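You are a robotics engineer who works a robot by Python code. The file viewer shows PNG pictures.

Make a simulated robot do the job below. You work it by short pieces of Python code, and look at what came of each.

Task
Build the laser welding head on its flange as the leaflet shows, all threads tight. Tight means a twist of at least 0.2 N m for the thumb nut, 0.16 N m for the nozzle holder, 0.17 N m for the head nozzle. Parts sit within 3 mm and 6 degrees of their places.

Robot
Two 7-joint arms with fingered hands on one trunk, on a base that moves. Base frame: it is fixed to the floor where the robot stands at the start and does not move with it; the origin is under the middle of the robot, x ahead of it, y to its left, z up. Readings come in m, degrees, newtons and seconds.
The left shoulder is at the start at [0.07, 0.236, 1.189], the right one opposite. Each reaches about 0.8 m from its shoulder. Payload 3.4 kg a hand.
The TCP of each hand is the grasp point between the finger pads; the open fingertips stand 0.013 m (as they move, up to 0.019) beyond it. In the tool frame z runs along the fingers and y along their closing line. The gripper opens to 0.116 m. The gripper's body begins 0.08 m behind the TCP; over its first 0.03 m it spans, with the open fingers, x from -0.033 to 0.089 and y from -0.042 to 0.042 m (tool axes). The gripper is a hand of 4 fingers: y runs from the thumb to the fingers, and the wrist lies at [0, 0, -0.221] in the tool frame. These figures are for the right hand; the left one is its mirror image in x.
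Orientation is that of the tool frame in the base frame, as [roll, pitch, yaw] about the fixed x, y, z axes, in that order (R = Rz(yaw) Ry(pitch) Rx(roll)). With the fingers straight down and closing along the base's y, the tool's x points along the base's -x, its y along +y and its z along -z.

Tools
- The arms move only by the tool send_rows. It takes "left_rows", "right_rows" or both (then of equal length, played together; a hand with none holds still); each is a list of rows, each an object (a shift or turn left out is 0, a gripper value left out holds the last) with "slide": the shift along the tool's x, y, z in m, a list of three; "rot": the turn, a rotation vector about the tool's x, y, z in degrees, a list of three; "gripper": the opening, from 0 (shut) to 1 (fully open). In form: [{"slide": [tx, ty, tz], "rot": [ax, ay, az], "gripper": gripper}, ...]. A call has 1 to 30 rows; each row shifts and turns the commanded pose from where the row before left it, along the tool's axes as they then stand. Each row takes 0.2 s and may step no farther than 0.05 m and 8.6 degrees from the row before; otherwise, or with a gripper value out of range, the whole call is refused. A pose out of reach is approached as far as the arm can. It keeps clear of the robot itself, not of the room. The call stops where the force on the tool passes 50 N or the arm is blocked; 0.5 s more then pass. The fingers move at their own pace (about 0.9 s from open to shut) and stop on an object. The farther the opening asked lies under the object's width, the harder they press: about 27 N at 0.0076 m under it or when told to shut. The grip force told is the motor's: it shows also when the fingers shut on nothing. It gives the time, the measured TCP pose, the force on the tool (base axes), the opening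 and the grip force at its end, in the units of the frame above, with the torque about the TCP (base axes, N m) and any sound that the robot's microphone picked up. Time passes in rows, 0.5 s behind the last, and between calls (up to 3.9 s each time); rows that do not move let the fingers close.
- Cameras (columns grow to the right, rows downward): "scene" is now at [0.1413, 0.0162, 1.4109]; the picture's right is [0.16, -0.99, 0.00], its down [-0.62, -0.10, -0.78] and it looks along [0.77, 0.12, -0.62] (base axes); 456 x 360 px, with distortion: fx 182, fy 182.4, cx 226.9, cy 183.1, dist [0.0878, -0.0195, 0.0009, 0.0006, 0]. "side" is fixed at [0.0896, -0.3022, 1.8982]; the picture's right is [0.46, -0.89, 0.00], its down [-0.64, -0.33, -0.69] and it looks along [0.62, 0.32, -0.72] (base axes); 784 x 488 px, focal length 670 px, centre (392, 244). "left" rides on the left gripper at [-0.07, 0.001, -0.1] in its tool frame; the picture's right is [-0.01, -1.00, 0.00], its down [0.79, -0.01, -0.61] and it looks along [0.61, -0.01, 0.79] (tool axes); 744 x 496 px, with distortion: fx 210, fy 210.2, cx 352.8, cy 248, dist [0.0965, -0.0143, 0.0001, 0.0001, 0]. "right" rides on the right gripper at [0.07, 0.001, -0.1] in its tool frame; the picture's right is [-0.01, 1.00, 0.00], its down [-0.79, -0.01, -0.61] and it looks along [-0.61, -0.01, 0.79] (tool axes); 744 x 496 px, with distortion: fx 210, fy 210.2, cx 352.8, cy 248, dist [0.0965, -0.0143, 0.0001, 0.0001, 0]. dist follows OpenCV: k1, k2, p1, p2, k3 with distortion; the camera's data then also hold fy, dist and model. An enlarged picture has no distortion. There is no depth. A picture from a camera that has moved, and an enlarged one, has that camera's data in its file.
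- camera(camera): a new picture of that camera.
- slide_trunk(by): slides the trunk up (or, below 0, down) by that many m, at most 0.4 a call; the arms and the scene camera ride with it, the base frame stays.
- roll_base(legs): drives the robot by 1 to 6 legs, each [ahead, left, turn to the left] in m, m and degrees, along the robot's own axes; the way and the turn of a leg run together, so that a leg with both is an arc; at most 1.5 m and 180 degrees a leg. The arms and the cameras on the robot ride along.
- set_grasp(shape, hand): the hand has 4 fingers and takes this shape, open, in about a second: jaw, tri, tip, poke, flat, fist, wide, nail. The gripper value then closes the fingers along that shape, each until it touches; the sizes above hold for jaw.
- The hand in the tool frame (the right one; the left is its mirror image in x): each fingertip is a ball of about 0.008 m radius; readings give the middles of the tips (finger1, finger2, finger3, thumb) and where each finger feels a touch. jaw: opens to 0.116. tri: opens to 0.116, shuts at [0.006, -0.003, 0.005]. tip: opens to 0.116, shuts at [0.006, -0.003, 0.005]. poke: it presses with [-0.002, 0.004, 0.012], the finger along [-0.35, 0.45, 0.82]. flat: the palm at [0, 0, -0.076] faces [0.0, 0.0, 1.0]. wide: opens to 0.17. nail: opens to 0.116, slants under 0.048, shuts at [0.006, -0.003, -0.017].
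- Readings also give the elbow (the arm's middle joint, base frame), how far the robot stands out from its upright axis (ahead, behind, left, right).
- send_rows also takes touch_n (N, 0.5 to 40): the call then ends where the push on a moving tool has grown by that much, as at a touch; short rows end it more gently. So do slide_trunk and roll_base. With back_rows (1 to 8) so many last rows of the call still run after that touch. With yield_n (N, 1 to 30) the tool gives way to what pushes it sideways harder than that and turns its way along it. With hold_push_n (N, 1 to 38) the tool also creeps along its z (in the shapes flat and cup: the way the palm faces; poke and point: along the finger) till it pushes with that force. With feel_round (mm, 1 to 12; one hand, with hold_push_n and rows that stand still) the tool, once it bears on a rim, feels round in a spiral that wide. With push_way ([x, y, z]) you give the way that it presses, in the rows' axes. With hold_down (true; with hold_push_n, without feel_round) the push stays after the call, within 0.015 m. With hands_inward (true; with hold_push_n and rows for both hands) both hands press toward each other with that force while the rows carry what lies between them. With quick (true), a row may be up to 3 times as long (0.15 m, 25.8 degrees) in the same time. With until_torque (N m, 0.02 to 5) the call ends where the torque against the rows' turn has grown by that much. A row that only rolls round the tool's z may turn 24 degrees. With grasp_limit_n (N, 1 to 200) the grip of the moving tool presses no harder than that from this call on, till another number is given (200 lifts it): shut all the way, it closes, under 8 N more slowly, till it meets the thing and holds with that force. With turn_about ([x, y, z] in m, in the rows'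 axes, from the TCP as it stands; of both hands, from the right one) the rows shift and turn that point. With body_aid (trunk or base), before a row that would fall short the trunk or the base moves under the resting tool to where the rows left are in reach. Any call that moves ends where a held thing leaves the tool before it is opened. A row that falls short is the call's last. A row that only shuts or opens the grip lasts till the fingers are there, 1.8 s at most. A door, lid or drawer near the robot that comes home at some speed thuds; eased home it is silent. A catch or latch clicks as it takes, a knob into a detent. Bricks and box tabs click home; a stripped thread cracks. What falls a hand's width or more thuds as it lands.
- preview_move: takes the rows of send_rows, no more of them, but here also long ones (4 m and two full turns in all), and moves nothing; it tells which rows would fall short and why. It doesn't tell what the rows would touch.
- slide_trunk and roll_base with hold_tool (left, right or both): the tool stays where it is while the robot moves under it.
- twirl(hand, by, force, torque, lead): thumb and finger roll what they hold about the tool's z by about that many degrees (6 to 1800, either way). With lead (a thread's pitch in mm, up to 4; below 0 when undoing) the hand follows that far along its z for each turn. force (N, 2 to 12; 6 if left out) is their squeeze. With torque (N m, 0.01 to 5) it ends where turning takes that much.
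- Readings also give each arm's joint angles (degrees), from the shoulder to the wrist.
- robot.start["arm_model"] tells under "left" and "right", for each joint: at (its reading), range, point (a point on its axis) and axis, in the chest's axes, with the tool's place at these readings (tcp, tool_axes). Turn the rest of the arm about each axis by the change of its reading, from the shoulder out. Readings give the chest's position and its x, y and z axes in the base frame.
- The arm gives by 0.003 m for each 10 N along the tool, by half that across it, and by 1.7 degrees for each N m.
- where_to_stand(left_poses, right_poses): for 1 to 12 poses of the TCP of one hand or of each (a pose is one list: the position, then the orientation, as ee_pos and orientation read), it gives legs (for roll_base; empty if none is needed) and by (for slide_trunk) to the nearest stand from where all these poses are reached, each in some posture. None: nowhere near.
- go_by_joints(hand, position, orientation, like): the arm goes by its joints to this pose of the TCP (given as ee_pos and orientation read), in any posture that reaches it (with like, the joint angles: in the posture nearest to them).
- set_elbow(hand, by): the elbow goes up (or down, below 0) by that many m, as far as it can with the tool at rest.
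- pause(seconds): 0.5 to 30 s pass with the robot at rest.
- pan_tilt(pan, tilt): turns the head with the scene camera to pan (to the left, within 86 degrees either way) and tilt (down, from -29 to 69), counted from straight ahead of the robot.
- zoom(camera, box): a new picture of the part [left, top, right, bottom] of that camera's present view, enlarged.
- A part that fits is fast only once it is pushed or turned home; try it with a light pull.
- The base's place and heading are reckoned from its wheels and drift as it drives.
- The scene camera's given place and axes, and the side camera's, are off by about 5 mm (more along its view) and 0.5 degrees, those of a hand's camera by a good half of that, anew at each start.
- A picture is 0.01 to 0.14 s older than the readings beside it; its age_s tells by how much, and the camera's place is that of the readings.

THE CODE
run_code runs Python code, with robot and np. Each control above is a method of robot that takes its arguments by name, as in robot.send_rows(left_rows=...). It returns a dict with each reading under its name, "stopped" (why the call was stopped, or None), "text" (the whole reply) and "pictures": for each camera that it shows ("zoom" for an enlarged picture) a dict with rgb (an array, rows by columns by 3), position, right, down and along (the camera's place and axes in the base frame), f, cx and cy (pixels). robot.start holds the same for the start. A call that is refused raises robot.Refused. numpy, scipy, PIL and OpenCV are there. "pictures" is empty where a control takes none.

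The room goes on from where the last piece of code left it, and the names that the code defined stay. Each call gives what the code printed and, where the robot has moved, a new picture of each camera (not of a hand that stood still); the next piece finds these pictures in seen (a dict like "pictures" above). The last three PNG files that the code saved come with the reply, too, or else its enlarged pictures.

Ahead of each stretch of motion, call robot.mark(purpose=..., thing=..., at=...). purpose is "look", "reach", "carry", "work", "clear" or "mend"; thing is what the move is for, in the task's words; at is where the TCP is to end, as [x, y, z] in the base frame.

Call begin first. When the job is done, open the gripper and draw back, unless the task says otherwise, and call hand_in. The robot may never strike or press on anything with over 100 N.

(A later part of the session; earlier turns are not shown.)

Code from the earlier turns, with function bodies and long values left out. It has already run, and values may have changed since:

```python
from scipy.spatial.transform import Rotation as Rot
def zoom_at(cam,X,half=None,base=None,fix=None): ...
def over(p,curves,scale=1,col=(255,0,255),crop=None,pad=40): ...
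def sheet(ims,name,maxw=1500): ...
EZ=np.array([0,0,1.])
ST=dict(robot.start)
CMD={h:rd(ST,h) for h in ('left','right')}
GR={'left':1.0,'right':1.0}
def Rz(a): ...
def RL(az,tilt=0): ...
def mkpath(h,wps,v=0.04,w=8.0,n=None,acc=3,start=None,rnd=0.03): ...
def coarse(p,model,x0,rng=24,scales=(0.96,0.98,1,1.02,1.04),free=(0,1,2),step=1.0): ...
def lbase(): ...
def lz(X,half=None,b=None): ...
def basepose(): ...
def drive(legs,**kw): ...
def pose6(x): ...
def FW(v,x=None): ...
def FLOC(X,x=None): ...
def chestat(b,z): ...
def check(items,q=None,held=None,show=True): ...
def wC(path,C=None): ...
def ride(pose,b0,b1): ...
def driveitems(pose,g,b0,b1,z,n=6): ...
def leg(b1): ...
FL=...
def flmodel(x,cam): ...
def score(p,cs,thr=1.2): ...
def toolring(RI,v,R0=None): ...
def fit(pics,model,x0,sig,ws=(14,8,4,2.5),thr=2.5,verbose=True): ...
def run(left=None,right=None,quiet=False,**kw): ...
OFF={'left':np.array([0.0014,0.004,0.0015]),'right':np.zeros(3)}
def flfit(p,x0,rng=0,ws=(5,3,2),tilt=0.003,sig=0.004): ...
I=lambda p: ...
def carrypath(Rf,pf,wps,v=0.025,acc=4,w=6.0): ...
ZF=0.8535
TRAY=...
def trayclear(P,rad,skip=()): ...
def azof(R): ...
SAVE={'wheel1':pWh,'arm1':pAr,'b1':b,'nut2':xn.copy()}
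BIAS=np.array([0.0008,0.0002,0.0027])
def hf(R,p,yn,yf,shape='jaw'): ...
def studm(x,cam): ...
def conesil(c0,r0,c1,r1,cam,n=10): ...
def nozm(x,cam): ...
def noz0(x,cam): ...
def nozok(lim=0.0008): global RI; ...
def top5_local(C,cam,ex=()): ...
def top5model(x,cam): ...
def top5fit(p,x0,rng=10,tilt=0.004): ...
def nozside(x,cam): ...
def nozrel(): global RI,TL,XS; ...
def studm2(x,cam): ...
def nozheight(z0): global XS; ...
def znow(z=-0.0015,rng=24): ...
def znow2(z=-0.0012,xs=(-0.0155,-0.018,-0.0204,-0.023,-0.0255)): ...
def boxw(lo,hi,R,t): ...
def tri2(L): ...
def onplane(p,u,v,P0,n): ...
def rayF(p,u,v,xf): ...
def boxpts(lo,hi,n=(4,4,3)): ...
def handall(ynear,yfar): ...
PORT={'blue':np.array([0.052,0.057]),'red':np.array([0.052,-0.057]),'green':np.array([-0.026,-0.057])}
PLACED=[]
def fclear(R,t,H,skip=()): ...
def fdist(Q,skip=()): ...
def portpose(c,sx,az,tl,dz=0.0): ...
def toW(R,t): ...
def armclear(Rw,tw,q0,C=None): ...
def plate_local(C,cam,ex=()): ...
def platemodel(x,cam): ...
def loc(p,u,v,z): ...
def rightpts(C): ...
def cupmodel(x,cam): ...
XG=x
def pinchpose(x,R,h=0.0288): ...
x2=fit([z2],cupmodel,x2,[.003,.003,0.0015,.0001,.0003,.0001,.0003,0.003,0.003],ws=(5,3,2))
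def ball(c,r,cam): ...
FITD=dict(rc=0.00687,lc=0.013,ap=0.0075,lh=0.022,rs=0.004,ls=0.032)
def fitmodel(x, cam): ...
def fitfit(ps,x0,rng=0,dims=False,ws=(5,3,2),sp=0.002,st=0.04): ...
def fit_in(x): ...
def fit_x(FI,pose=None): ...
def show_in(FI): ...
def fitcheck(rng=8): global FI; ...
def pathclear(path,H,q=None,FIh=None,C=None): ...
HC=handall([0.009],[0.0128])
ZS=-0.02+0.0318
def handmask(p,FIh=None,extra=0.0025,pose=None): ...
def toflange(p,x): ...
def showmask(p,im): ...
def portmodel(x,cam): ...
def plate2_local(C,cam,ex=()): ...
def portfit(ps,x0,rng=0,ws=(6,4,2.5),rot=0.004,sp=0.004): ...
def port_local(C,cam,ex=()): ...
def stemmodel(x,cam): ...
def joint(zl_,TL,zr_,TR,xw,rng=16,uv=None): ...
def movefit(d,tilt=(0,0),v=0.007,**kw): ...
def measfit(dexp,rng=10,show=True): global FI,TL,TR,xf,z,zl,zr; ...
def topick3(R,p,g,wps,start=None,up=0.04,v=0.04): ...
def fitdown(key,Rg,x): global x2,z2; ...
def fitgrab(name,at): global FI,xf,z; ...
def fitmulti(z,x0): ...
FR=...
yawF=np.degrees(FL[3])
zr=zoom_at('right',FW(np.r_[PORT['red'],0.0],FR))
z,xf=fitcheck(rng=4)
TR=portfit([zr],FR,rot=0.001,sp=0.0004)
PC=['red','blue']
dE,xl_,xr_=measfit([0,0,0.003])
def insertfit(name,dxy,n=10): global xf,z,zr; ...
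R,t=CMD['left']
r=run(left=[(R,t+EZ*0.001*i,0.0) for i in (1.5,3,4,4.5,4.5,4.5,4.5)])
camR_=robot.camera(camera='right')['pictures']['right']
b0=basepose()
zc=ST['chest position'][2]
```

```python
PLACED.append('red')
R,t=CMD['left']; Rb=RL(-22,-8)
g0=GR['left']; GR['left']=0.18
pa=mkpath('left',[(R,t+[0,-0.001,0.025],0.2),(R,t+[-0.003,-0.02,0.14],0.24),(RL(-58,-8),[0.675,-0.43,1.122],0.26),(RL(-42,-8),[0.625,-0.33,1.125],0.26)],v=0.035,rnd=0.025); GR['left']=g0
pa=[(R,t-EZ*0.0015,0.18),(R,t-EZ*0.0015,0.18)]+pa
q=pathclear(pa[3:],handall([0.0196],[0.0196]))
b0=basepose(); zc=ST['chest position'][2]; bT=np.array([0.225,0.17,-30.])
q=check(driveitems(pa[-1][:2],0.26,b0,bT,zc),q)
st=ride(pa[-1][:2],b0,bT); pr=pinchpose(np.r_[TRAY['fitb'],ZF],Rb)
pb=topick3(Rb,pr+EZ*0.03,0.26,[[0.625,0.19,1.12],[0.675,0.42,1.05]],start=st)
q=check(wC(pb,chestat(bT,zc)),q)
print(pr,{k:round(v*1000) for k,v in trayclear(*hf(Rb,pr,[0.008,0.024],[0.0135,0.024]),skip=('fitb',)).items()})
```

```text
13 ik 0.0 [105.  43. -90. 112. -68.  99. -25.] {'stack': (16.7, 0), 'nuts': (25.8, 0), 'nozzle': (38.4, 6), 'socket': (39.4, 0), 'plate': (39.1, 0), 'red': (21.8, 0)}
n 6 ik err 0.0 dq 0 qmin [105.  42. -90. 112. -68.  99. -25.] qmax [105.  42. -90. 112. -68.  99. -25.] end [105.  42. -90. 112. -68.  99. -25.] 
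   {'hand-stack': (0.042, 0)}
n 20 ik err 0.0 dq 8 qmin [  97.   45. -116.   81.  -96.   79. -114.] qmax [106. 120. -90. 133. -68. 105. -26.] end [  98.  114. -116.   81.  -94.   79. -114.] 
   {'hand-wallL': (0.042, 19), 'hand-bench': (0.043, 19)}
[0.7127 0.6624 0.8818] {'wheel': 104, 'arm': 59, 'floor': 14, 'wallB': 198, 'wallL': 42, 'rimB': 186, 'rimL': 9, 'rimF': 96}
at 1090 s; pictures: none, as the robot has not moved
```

```python
robot.mark(purpose='clear',thing='red fitting',at=[float(a) for a in pa[-1][1]])
r=run(left=pa)
zg=zoom_at('right',FW([0.01,-0.057,-0.005],FR))
robot.mark(purpose='reach',thing='blue fitting',at=[float(a) for a in pr])
drive([leg(bT)])
pb=topick3(Rb,pr+EZ*0.03,0.26,[[0.625,0.19,1.12],[0.675,0.42,1.05]])
r=run(left=pb)
b=lbase(); z=lz(np.r_[TRAY['fitb'],ZF+0.02],b=b)
x0=np.r_[TRAY['fitb'],ZF,XG[3:7],0,0]
x=coarse(z,cupmodel,x0,rng=80,scales=(0.96,1,1.04),free=(0,1),step=2)
x=fit([z],cupmodel,x,[.003,.003,0.0005,.0001,.0003,.0001,.0003,0.005,0.005],ws=(6,4,3,2)); print(x*1000)
sheet([I(zg),over(z,cupmodel(x,z))],'a.png')
```

```text
t 1095.1 stopped None
  left [ 0.6253 -0.3298  1.1253] err [0.3 0.2 0.3] [ 0.33 -0.97 -0.12] F [0.7, -0.3, 0.8] T [0.03, -0.02, 0.0] gap 0.0292 0.0 
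   q [107.6, 41.9, -91.9, 113.0, -67.7, 97.9, -24.6] elb [0.7034, -0.0536, 1.3164] chest z 1.2514
  > left joints allow a turn about the tool's z of: [150.0, -220.0]
t 1097.6 stopped None
  left [0.6137 0.086  1.1255] err [0. 0. 0.] [ 0.66 -0.61 -0.02] F [-0.2, -0.1, 0.5] T [0.0, -0.02, -0.03] gap 0.0292 0.0 
   q [107.5, 41.8, -91.9, 112.8, -67.6, 98.0, -24.7] elb [0.6666, 0.3687, 1.3186] chest z 1.2505
  base [0.2241, 0.1706, -29.9] out [0.491, 0.263, 0.456, 0.464] [0.2252, 0.1642, 1.2505] -30.01
  (cmd reset to reading) [4.4 3.7 6.9]
t 1102.9 stopped None
  left [0.7171 0.6661 0.9187] err [0. 0. 0.] [ 0.64 -0.8  -0.02] F [-0.2, -0.7, -0.1] T [-0.03, -0.01, -0.01] gap 0.0293 0.1 
   q [94.1, 114.7, -111.0, 81.6, -93.3, 79.0, -114.0] elb [0.4542, 0.6105, 1.2304] chest z 1.2462
  > left joints allow a turn about the tool's z of: [50.0, -290.0]
  fit: inl 76/108 med 0.36 px
[691.2279 674.6181 853.6201   8.6557  11.3539   7.0624  32.683    6.0622   4.9239]
at 1103 s; pictures: scene, right, left, side, a.png
```

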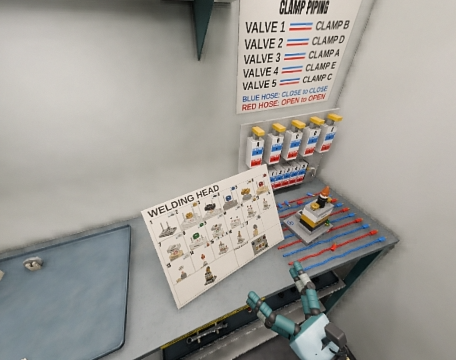

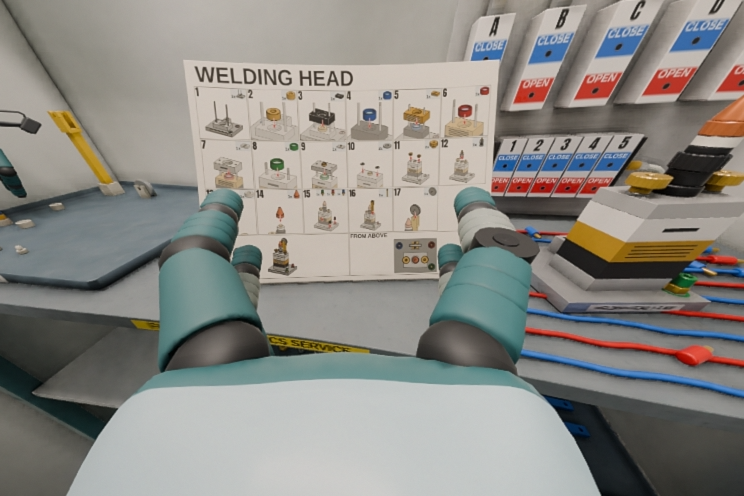

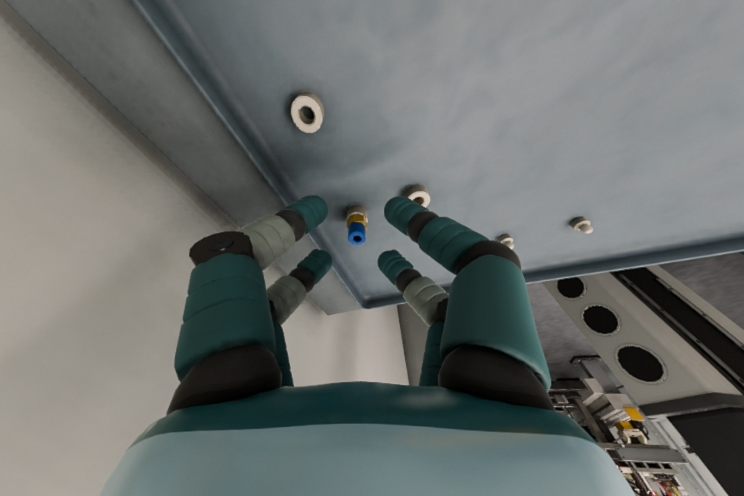

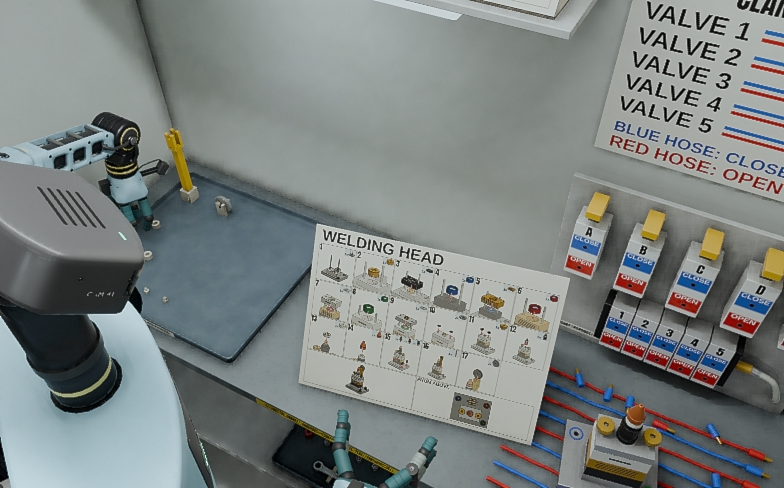

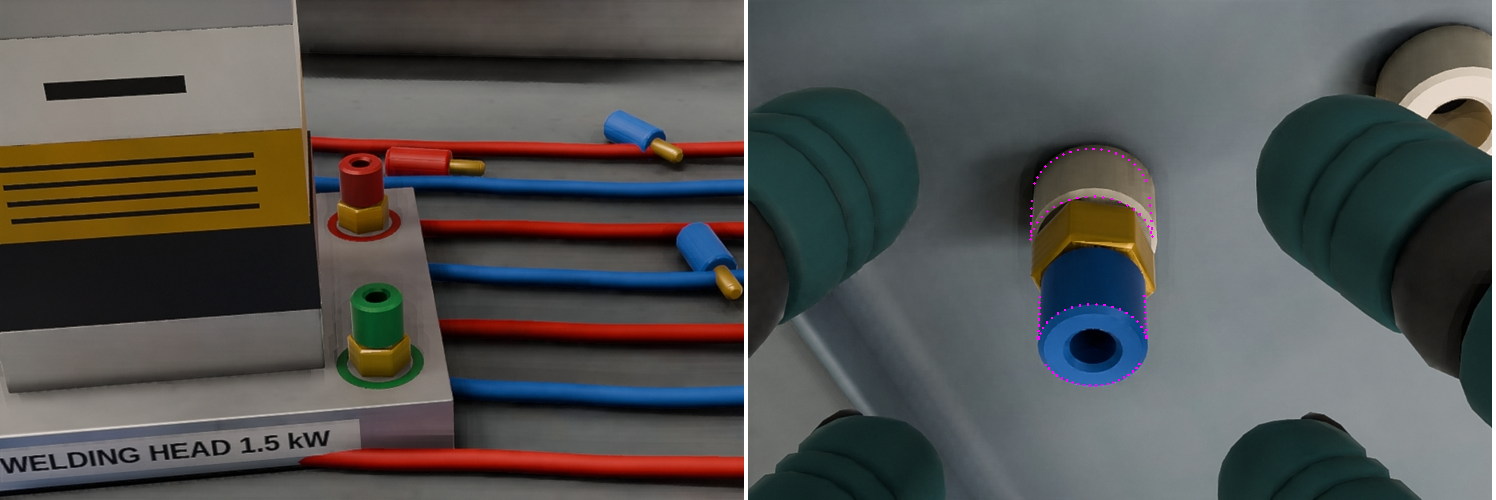

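```python
CMD['left']=(pb[-1][0],pb[-1][1]); print(OFF)
b=lbase(); z=lz(np.r_[TRAY['fitb'],ZF+0.02],b=b)
x=coarse(z,cupmodel,x0,rng=80,scales=(0.96,1,1.04),free=(0,1),step=2)
x=fit([z],cupmodel,x,[.003,.003,0.003,.00005,.0002,.00005,.0002,0.005,0.005],ws=(6,4,3,2)); print(x*1000)
sheet([over(z,cupmodel(x,z))],'a.png')
```

```text
{'left': array([0., 0., 0.]), 'right': array([0., 0., 0.])}
  fit: inl 91/108 med 0.26 px
[690.0513 669.5357 850.4247   8.7704  10.713    6.8575  32.7597   7.4698  13.3783]
at 1103 s; pictures: a.png
```

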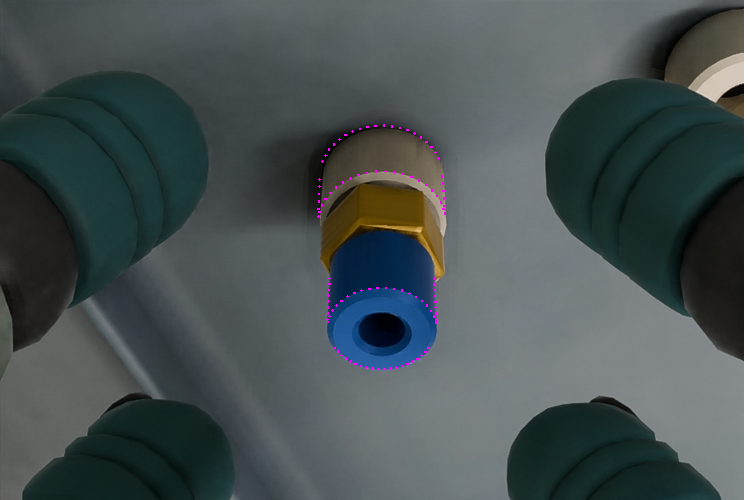

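```python
sh=np.array([0.002,0.002,0.003]); CMD['left']=(CMD['left'][0],CMD['left'][1]+sh); x[:3]+=sh; x[4]=0.0104
x[:2]+=0  # pinch aim
fitdown('fitb',Rb,x)
```

```text
[0.7088 0.6651 0.8817] {'wheel': 104, 'arm': 59, 'floor': 14, 'wallB': 202, 'wallL': 41, 'rimB': 190, 'rimL': 9, 'rimF': 93}
t 1104.8 stopped None
  left [0.7115 0.6668 0.8868] err [2.7 1.7 5.1] [ 0.64 -0.8  -0.02] F [-0.6, 0.5, -0.1] T [-0.01, -0.02, -0.04] gap 0.0261 0.0 
   q [93.6, 113.1, -117.4, 79.7, -91.3, 72.4, -114.2] elb [0.462, 0.6059, 1.2282] chest z 1.2462
  > left joints allow a turn about the tool's z of: [50.0, -280.0]
  fit: inl 83/108 med 0.33 px
[691.9721 671.5589 852.9982   8.7978  10.2036   6.9022  32.5272  10.6774  18.0601]
[17.7723  0.0238  2.4269]
at 1105 s; pictures: scene, left, side, a.png
```

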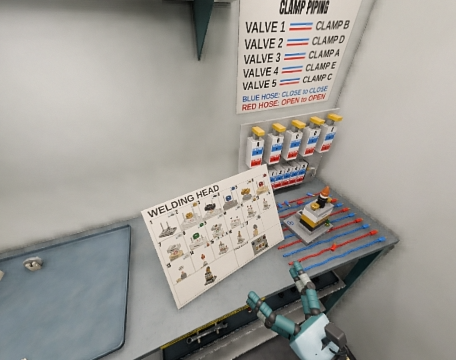

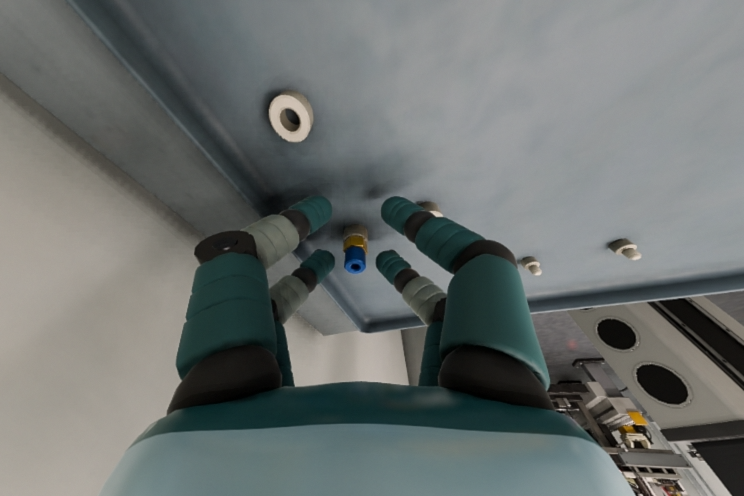

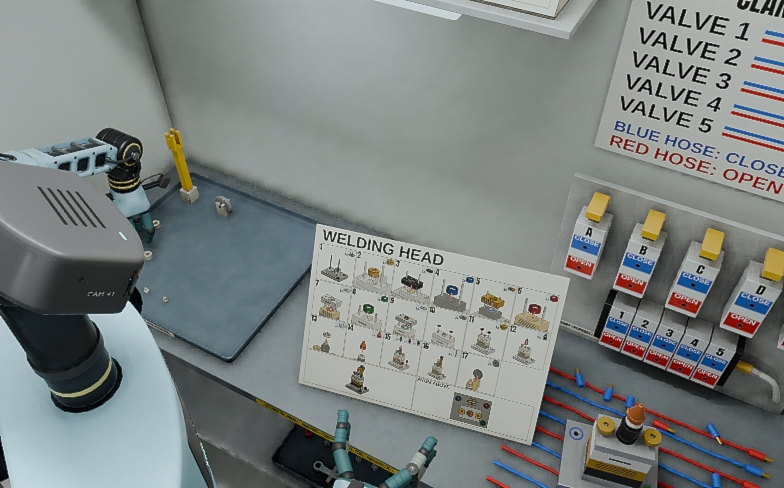

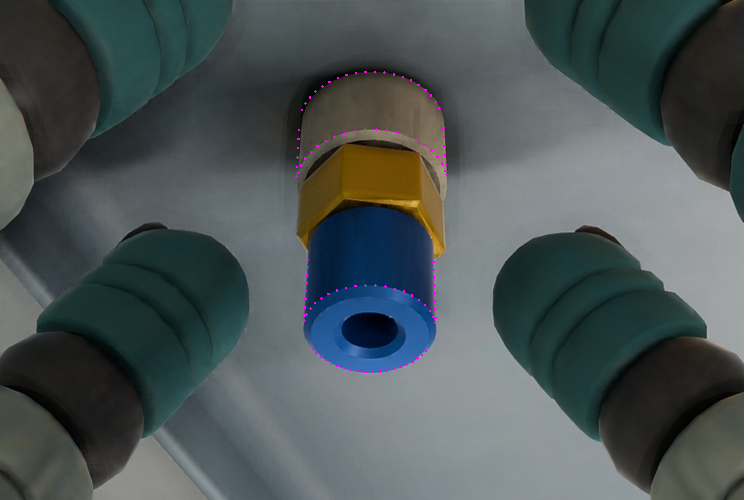

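```python
fitgrab('blue fitting',[0.74,-0.31,0.885])
def fitmulti(z,x0):
    best=None; e=np.array(z['position'])-x0[:3]; ph=np.arctan2(e[1],e[0]); u=np.array([np.cos(ph),np.sin(ph)])
    for tl in (-0.03,0,0.03):
        for dp in np.radians([-30,-15,0,15]):
            z.pop('_hv',None); x=np.r_[x0[:3],x0[3:5]+u*tl,ph+dp]; x=coarse(z,fitmodel,x,rng=6,scales=(0.98,1))
            x=fit([z],fitmodel,x,[.001,.001,.001,.04,.04,.2],ws=(6,3,2),thr=2.0,verbose=False); s=score(z,fitmodel(x,z))
            if best is None or s>best[0]: best=(s,x)
    print('  score',best[0]); return fitfit([z],best[1],sp=0.001,st=0.03,ws=(3,2))
xf=fitmulti(z,xf); FI=fit_in(xf); show_in(FI)
sheet([over(z,fitmodel(xf,z))],'a.png')
```

```text
t 1107.7 stopped None
  left [0.7086 0.6668 0.8851] err [-0.2  1.4  3.7] [ 0.64 -0.8  -0.02] F [0.3, 0.0, -0.3] T [-0.03, 0.02, -0.05] gap 0.0011 5.9 
   q [93.5, 113.1, -117.6, 79.7, -91.2, 72.2, -114.2] elb [0.462, 0.6059, 1.2282] chest z 1.2462
  > left joints allow a turn about the tool's z of: [50.0, -280.0]
  grip 5.9 waited 0 [[-0.0186, 0.0065, 0.005], [0.0189, 0.0113, 0.0042], [0.0188, -0.0128, 0.0039], [-0.0191, -0.0051, 0.0048]] [None, [0.0182, 0.0059, 0.0036], [0.019, -0.007, 0.0042], None]
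no grip
  score 0.0
  fit: inl 0/118 med -1.00 px
  fitting [ 739.8946 -439.6498  881.7869] [ 1.2566 -1.6105 57.2342] []
  in hand: pinch pt [ -438.81 -1012.84   -57.94] stem end [ -441.82 -1012.34   -30.41] pitch 6.23 roll -1.02
at 1108 s; pictures: scene, left, side, a.png
```

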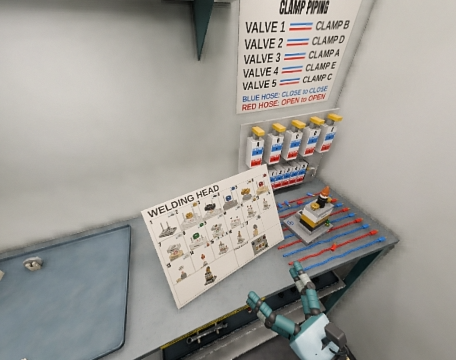

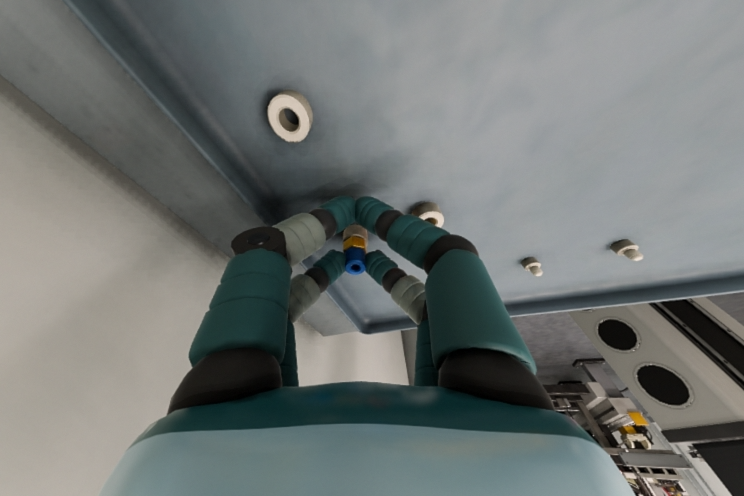

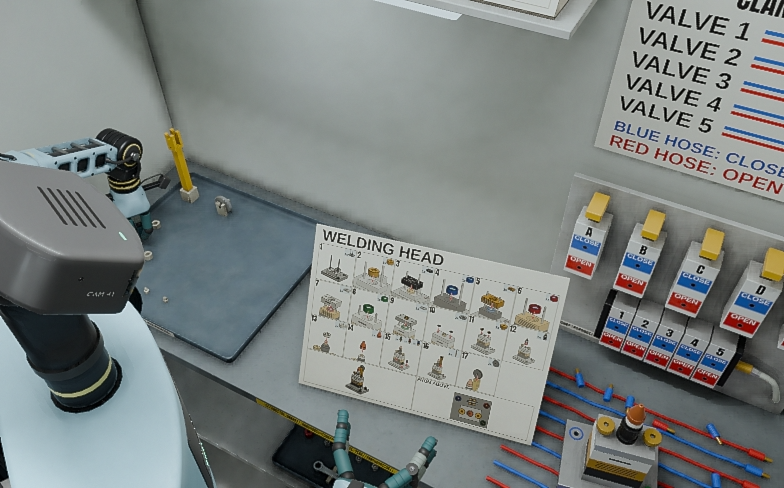

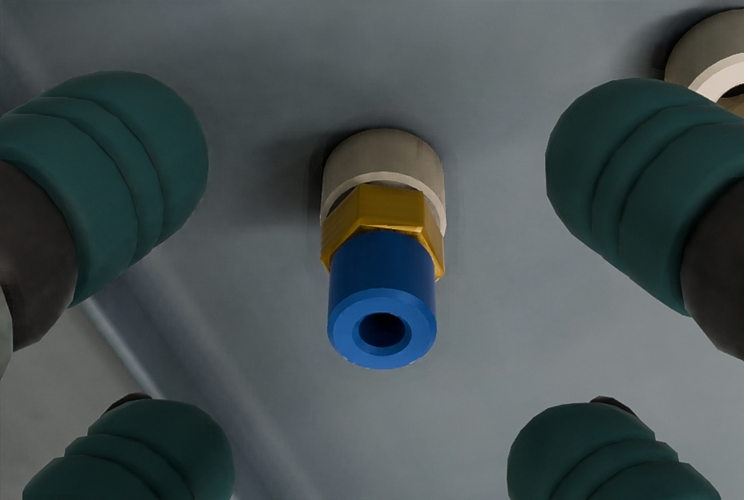

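```python
R,t1=CMD['left']
robot.mark(purpose='carry',thing='blue fitting',at=[0.74,-0.31,0.885])
r=run(left=mkpath('left',[(R,t1+EZ*0.026)],v=0.007))
T0=np.r_[x2[:2],x2[2]+0.0327+0.026]; z=lz(T0-EZ*0.015)
xf=fitmulti(z,np.r_[T0,0,0,0]); FI=fit_in(xf); show_in(FI); print(ST['left_fingertips'],ST['left_touch'])
sheet([over(z,fitmodel(xf,z))],'a.png')
```

```text
t 1109.3 stopped None
  left [0.7094 0.6673 0.91  ] err [0.6 1.9 2.6] [ 0.6  -0.89 -0.02] F [0.0, -0.3, -0.6] T [0.02, -0.02, 0.0] gap 0.0011 5.9 
   q [91.9, 115.5, -111.6, 82.6, -92.3, 76.5, -113.9] elb [0.4485, 0.6081, 1.2356] chest z 1.2462
  > left joints allow a turn about the tool's z of: [50.0, -280.0]
  score 0.7727272727272727
  fit: inl 89/110 med 0.43 px
  fitting [691.1934 672.406  910.8918] [ 2.4123 -1.1035 -9.5972] []
  in hand: pinch pt [18.93 -0.06  3.26] stem end [16.34 -0.01 30.83] pitch 5.35 roll -0.12
[[-0.0186, 0.0065, 0.005], [0.0189, 0.0113, 0.0042], [0.0188, -0.0128, 0.0039], [-0.0191, -0.0051, 0.0048]] [None, [0.0176, 0.0061, 0.0035], [0.0191, -0.0067, 0.004], None]
at 1109 s; pictures: scene, left, side, a.png
```

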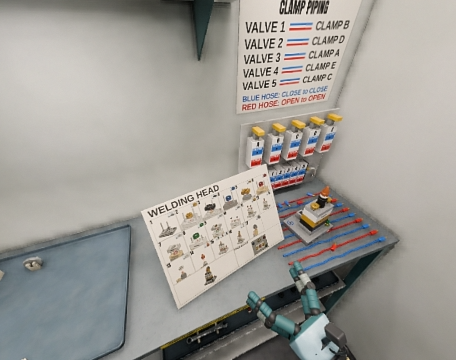

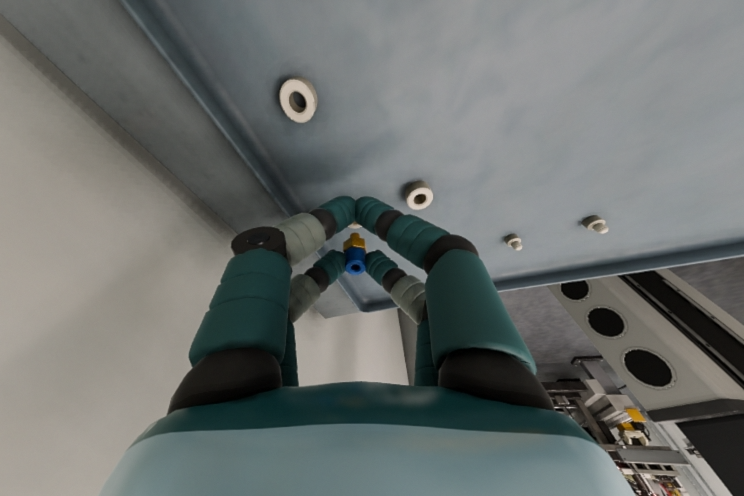

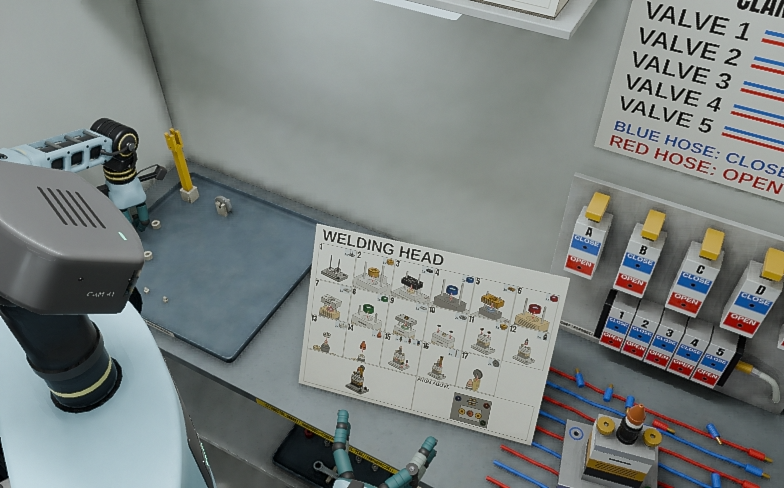

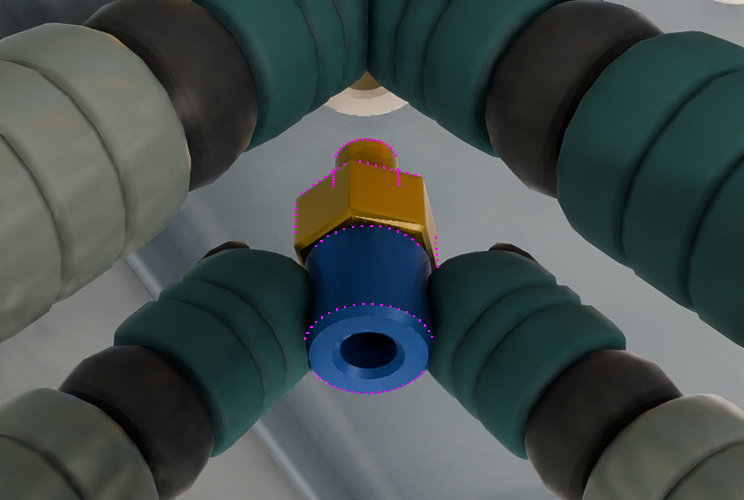

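```python
TRAY.pop('fitb',None); t0=CMD['left'][1]; bF=np.array([0.22,-0.12,-30.])
pc=carrypath(RL(-3,-7),[0.625,-0.235,1.125],[t0+[-.008,-.012,.03],[0.67,0.46,1.0],[0.645,0.31,1.07],[0.632,0.19,1.11]],v=0.028)
print(len(pc),pc[-1][1]); q=check(wC(pc)); q=check(driveitems(pc[-1][:2],0.0,basepose(),bF,ST['chest position'][2]),q)
r=run(left=pc)
z,xf=fitcheck(rng=4)
if ST['left_touch'][1] is not None and abs(FI[1][0]-0.0193)<0.002:
    drive([leg(bF)])
    zr=zoom_at('right',FW([0,0,0.047],FR),half=90); FR0=FR.copy()
    FR=flfit(zr,FR,rng=40)
    sheet([over(z,fitmodel(xf,z)),over(zr,flmodel(FR,zr))],'a.png')
```

```text
28 [0.6292 0.0563 1.125 ]
n 28 ik err 0.0 dq 6 qmin [  91.   39. -111.   82.  -94.   78. -114.] qmax [102. 121. -86. 134. -70. 101.   6.] end [102.  39. -87. 106. -71.  97.   6.] 
   {'hand-wallL': (0.048, 0), 'hand-bench': (0.045, 0)}
n 6 ik err 0.0 dq 1 qmin [102.  39. -87. 105. -71.  97.   6.] qmax [102.  39. -87. 105. -71.  97.   6.] end [102.  39. -87. 105. -71.  97.   6.] 
   {}
t 1116.2 stopped None
  left [0.6272 0.0548 1.122 ] err [-2.  -1.5 -3. ] [ 0.74 -1.04 -0.29] F [0.5, -0.7, -0.9] T [0.0, -0.02, 0.05] gap 0.0012 6.2 
   q [103.3, 38.7, -87.3, 107.0, -70.8, 97.3, 7.0] elb [0.6702, 0.3538, 1.3017] chest z 1.2421
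  > left joints allow a turn about the tool's z of: [180.0, -170.0]
  fit: inl 90/110 med 0.32 px
  fitting [ 610.923    57.1172 1128.5003] [ 1.9187 -0.3232  8.8289] []
  in hand: pinch pt [18.22 -0.1   2.84] stem end [15.78  0.01 30.43] pitch 5.07 roll -0.23
   [[-0.0186, 0.0065, 0.005], [0.0189, 0.0113, 0.0042], [0.0188, -0.0128, 0.0039], [-0.0191, -0.0051, 0.0048]] [None, [0.0175, 0.0056, 0.0038], [0.0184, -0.0069, 0.004], None]
t 1118.9 stopped None
  left [ 0.6274 -0.2355  1.1227] err [0. 0. 0.] [ 0.74 -1.04 -0.16] F [-0.4, -0.7, 0.2] T [0.01, 0.0, 0.01] gap 0.0012 5.6 
   q [103.3, 38.7, -87.3, 107.0, -70.8, 97.3, 7.0] elb [0.6675, 0.0612, 1.2971] chest z 1.2438
  base [0.2222, -0.1229, -29.7] out [0.507, 0.263, 0.446, 0.463] [0.2228, -0.125, 1.2438] -29.78
  flange [ 691.1608 -367.6557  889.9466] [12.0901  0.1502 -0.2878] top [0.2578 0.0972] sc 0.69
at 1119 s; pictures: scene, right, left, side, a.png
```

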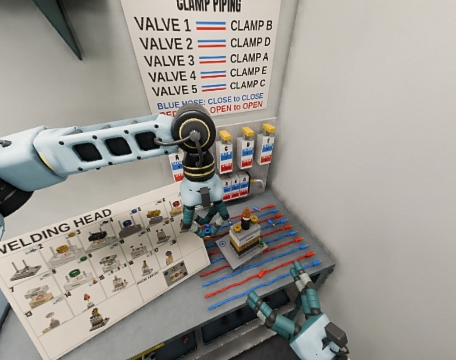

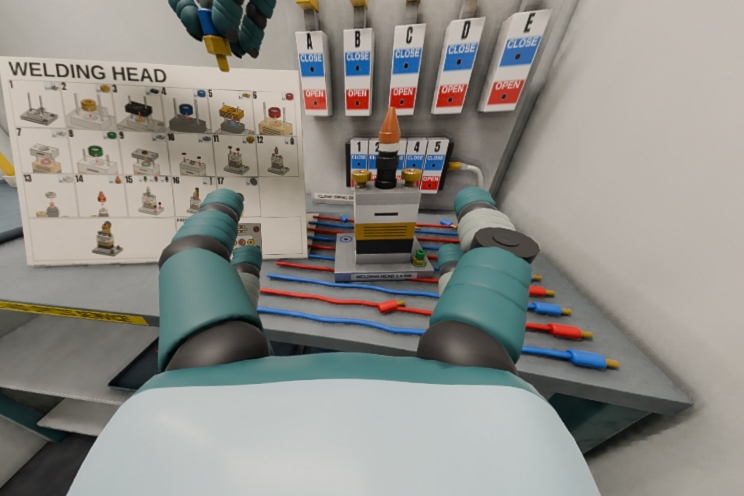

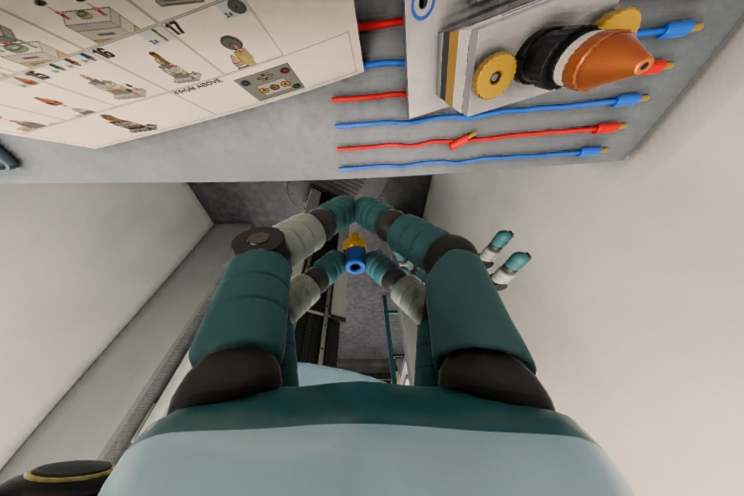

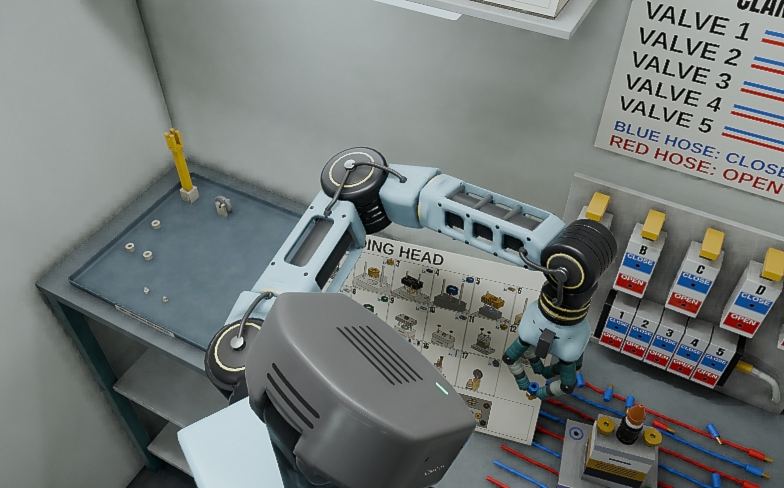

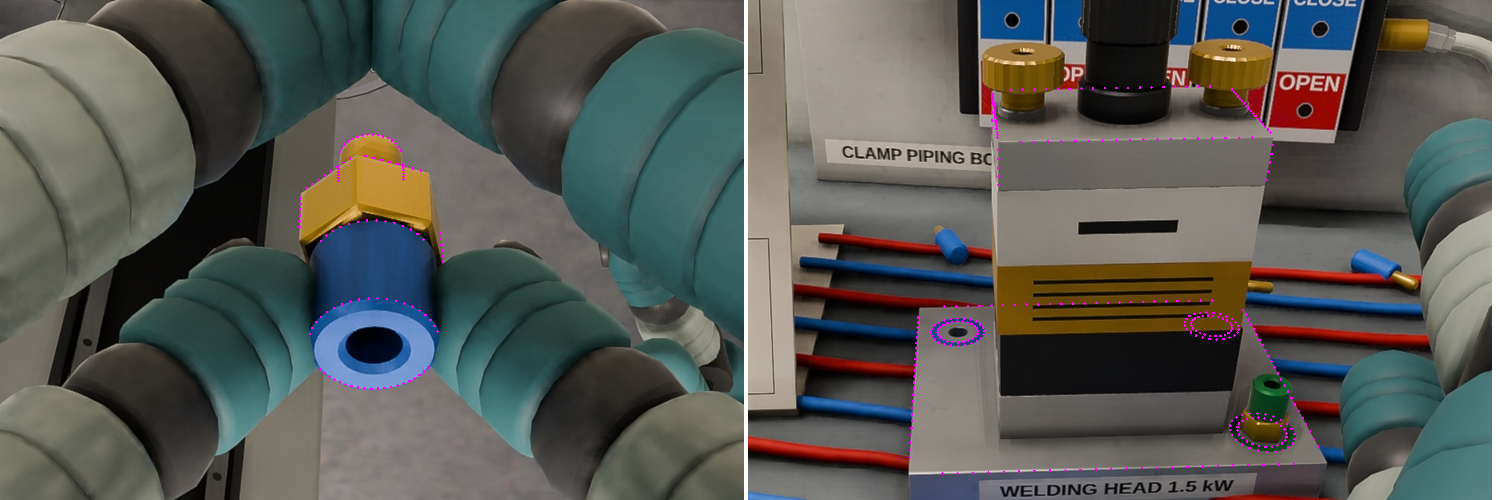

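```python
FL[:3]=FR[:3]+np.array([-0.0055,-0.003,-0.001]); FL[3]=FR[3]-0.005; yawF=np.degrees(FL[3]); PC=['blue','red']
HB=handall([0.006],[0.012])
Rp,tp=toolring(FI,np.r_[PORT['blue']+[0.004,0.0],ZS+0.135],RL(yawF-8,-6))
M=Rot.from_rotvec([-0.008,0.03,0]).as_matrix(); E=tp+Rp@FI[1]; Rp=M@Rp; tp=E-Rp@FI[1]
Rreal=Rot.from_rotvec(np.radians([0.7,-1.0,0])).as_matrix()@Rp
pa=mkpath('left',[(Rp,[0.69,-0.283,1.112]),(Rp,tp+[-0.004,0.001,0.035]),(Rp,tp)],v=0.022,rnd=0.04,acc=4)
q=pathclear(pa,HB,FIh=FI)
te=tp+Rz(yawF)@np.array([-0.004,0,-0.145])
q=pathclear(mkpath('left',[(Rreal,te)],start=(Rreal,tp),v=0.01),HB,q=q)
print(tp,te,azof(Rp),np.degrees(np.arccos(-Rp[2,2])))
```

```text
13 ik 0.0 [ 93.  24. -94.  69. -80.  90. -12.] {'stack': (35.9, 12), 'nozzle': (35.3, 12), 'valves': (21.8, 12), 'leaflet': (29.6, 12)}
18 ik 0.0 [  80.   19. -100.   62.  -87.   75.  -14.] {'stack': (8.4, 17), 'nuts': (20.6, 17), 'nozzle': (25.4, 10), 'socket': (11.6, 17), 'plate': (8.7, 17), 'hoses': (13.9, 17), 'valves': (23.9, 0), 'leaflet': (11.6, 14), 'Aleaflet': (30.0, 17)}
[ 0.7471 -0.3021  1.0323] [ 0.7432 -0.3029  0.8873] 3.745914049430987 6.837320354138391
at 1119 s; pictures: none, as the robot has not moved
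```

```python
robot.mark(purpose='carry',thing='blue fitting',at=[float(a) for a in te])
r=run(left=pa)
b=lbase(); zl=lz(FW([0.035,0.02,-0.02]),half=110,b=b); z,xf=fitcheck(rng=4)
zr=zoom_at('right',FW([0.05,0.057,0.12],FR),half=110)
handmask(zl,FI,extra=0.001)
TL=portfit([zl],FL,rng=24,ws=(6,4,3,2),rot=0.006)
sheet([showmask(zl,over(zl,portmodel(TL,zl))),I(zr)],'a.png')
```

```text
t 1122.3 stopped None
  left [ 0.7495 -0.3002  1.0337] err [2.4 1.9 1.4] [ 0.45 -1.19 -0.09] F [-0.4, 0.1, 0.3] T [-0.03, 0.0, 0.0] gap 0.0012 5.7 
   q [93.1, 24.3, -92.9, 71.1, -81.2, 90.2, -10.0] elb [0.6683, -0.0097, 1.2571] chest z 1.2429
  > left joints allow a turn about the tool's z of: [160.0, -180.0]
  fit: inl 91/110 med 0.44 px
  fitting [ 728.994  -303.4505 1035.9042] [ 2.0675  0.5494 14.8421] []
  in hand: pinch pt [18.09 -0.16  2.66] stem end [15.82 -0.09 30.27] pitch 4.72 roll -0.16
   [[-0.0186, 0.0065, 0.005], [0.0189, 0.0113, 0.0042], [0.0188, -0.0128, 0.0039], [-0.0191, -0.0051, 0.0048]] [None, [0.0181, 0.0053, 0.0037], [0.0193, -0.0071, 0.0039], None]
  fit: inl 302/350 med 0.20 px
  flange [ 684.147  -374.7804  891.9568] [12.0395 -0.3375  0.7214]
at 1122 s; pictures: scene, left, side, a.png
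```

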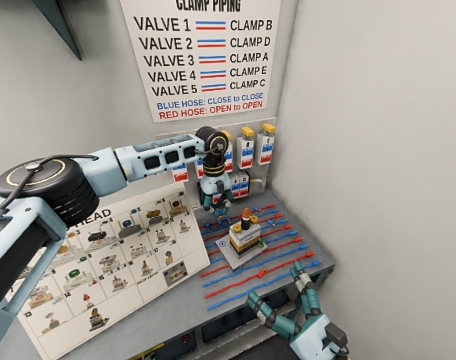

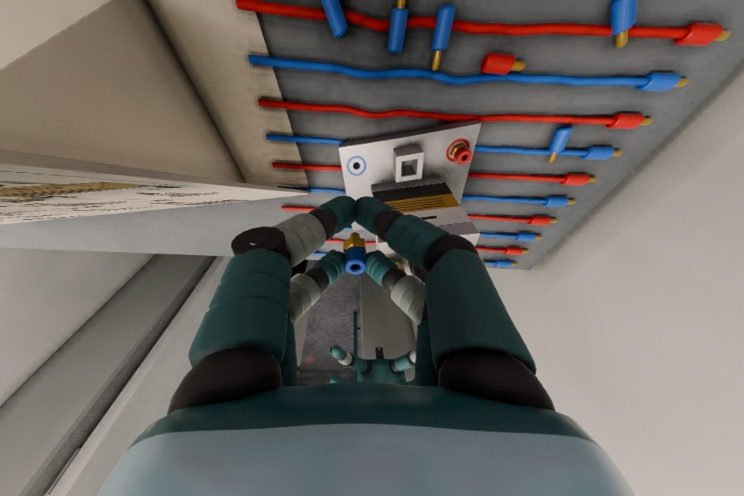

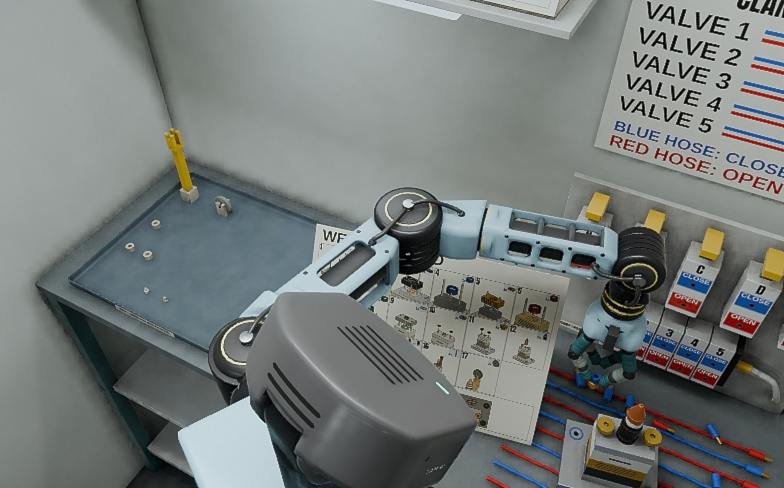

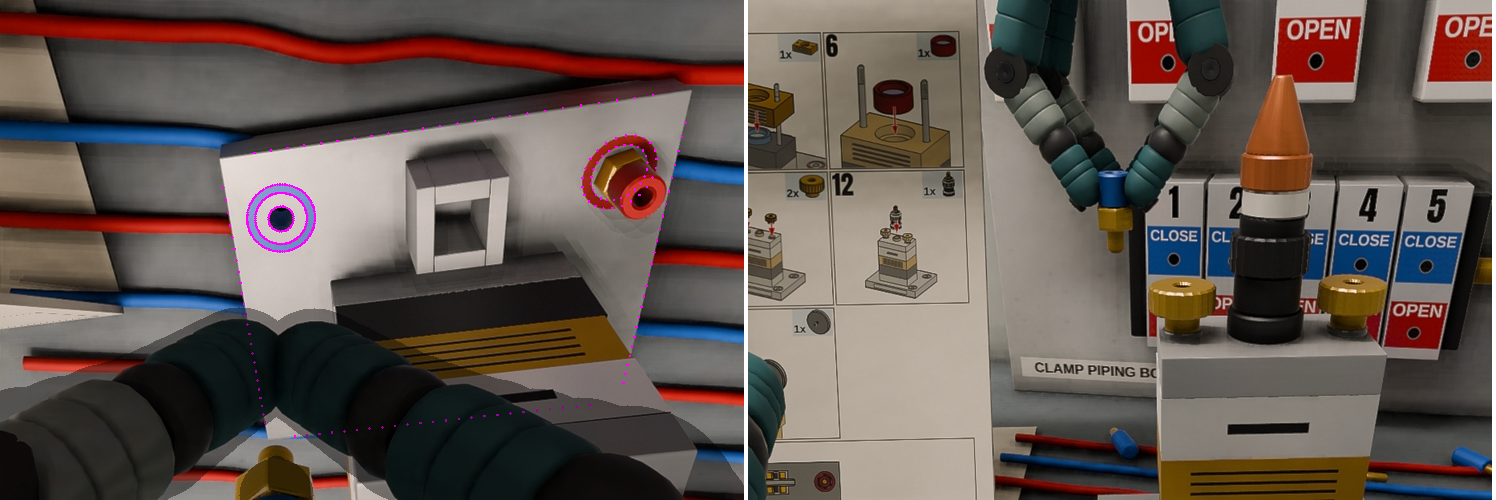

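```python
SAVE['sock2']=lz(FW([0.052,0,0.0],TL),b=b); SAVE['sock2TL']=TL.copy(); SAVE['sock2plate']=zl
Rf,tf=pose6(TL); ax=np.array([xf[3],xf[4],1.]); ax/=np.linalg.norm(ax); E=Rf.T@(xf[:3]-ax*FITD['ls']-tf)-np.r_[PORT['blue'],-0.02]; print(E*1000,np.degrees((Rf.T@ax)[:2]))
R,t=CMD['left']; d=np.array([0.001,0,0.015])-E
# clearance in the true flange frame
Rl,tl_=Rf.T@R,Rf.T@(t-tf); w={}
for s in np.linspace(0,1,15):
    for k,v in fclear(Rl,tl_+d*s,(HB[0]-BIAS,HB[1])).items(): w[k]=min(w.get(k,9),v)
print({k:round(v*1000,1) for k,v in w.items() if v<0.03})
pa=mkpath('left',[(R,t+Rz(yawF)@(d*[0.9,0.9,0.4])),(R,t+Rz(yawF)@d)],v=0.014,rnd=0.02)
r=run(left=pa)
TL[:3]=TL[:3]; TR=FR[:6].copy()
dE,xl_,xr_=measfit([0.001,0,0.015],rng=24)
```

```text
[  4.1347   2.6837 133.2388] [ 1.4141 -0.2313]
{'stack': 11.4, 'nuts': 25.3, 'nozzle': 26.6, 'socket': 27.1, 'valves': 22.9, 'leaflet': 11.7}
t 1125.3 stopped None
  left [ 0.7477 -0.3042  0.9147] err [3.1 1.2 0.6] [ 0.45 -1.19 -0.09] F [0.7, 1.0, -0.3] T [0.01, -0.03, 0.01] gap 0.0012 6.5 
   q [81.9, 21.2, -97.2, 65.5, -87.1, 78.7, -12.7] elb [0.6625, -0.0233, 1.2052] chest z 1.2429
  > left joints allow a turn about the tool's z of: [150.0, -180.0]
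  fit: inl 86/110 med 0.43 px
  fitting [ 726.2161 -306.7545  917.38  ] [ 2.0291  0.5254 14.8896] []
  in hand: pinch pt [18.32 -0.18  2.98] stem end [16.02 -0.09 30.58] pitch 4.76 roll -0.18
   [[-0.0186, 0.0065, 0.005], [0.0189, 0.0113, 0.0042], [0.0188, -0.0128, 0.0039], [-0.0191, -0.0051, 0.0048]] [None, [0.0176, 0.006, 0.0046], [0.0188, -0.0068, 0.0043], None]
  fit: inl 118/700 med 0.51 px
  flange [ 684.5617 -373.4155  891.9866] [12.055  -0.3781  0.7983]
  fit: inl 259/350 med 0.10 px
  flange [ 690.959  -368.5478  889.3624] [12.0631  0.1652 -0.2775]
  fit: inl 51/56 med 0.18 px
  left only: end [ 1.58 -0.52 14.73] tilt [ 1.3  -0.29] | right only [ 4.03 -0.85 16.97] [1.23 0.08]
  crossed: stem end - port [ 3.62 -0.81 17.16] miss [0.05 0.05]
at 1125 s; pictures: scene, left, side, a.png
```

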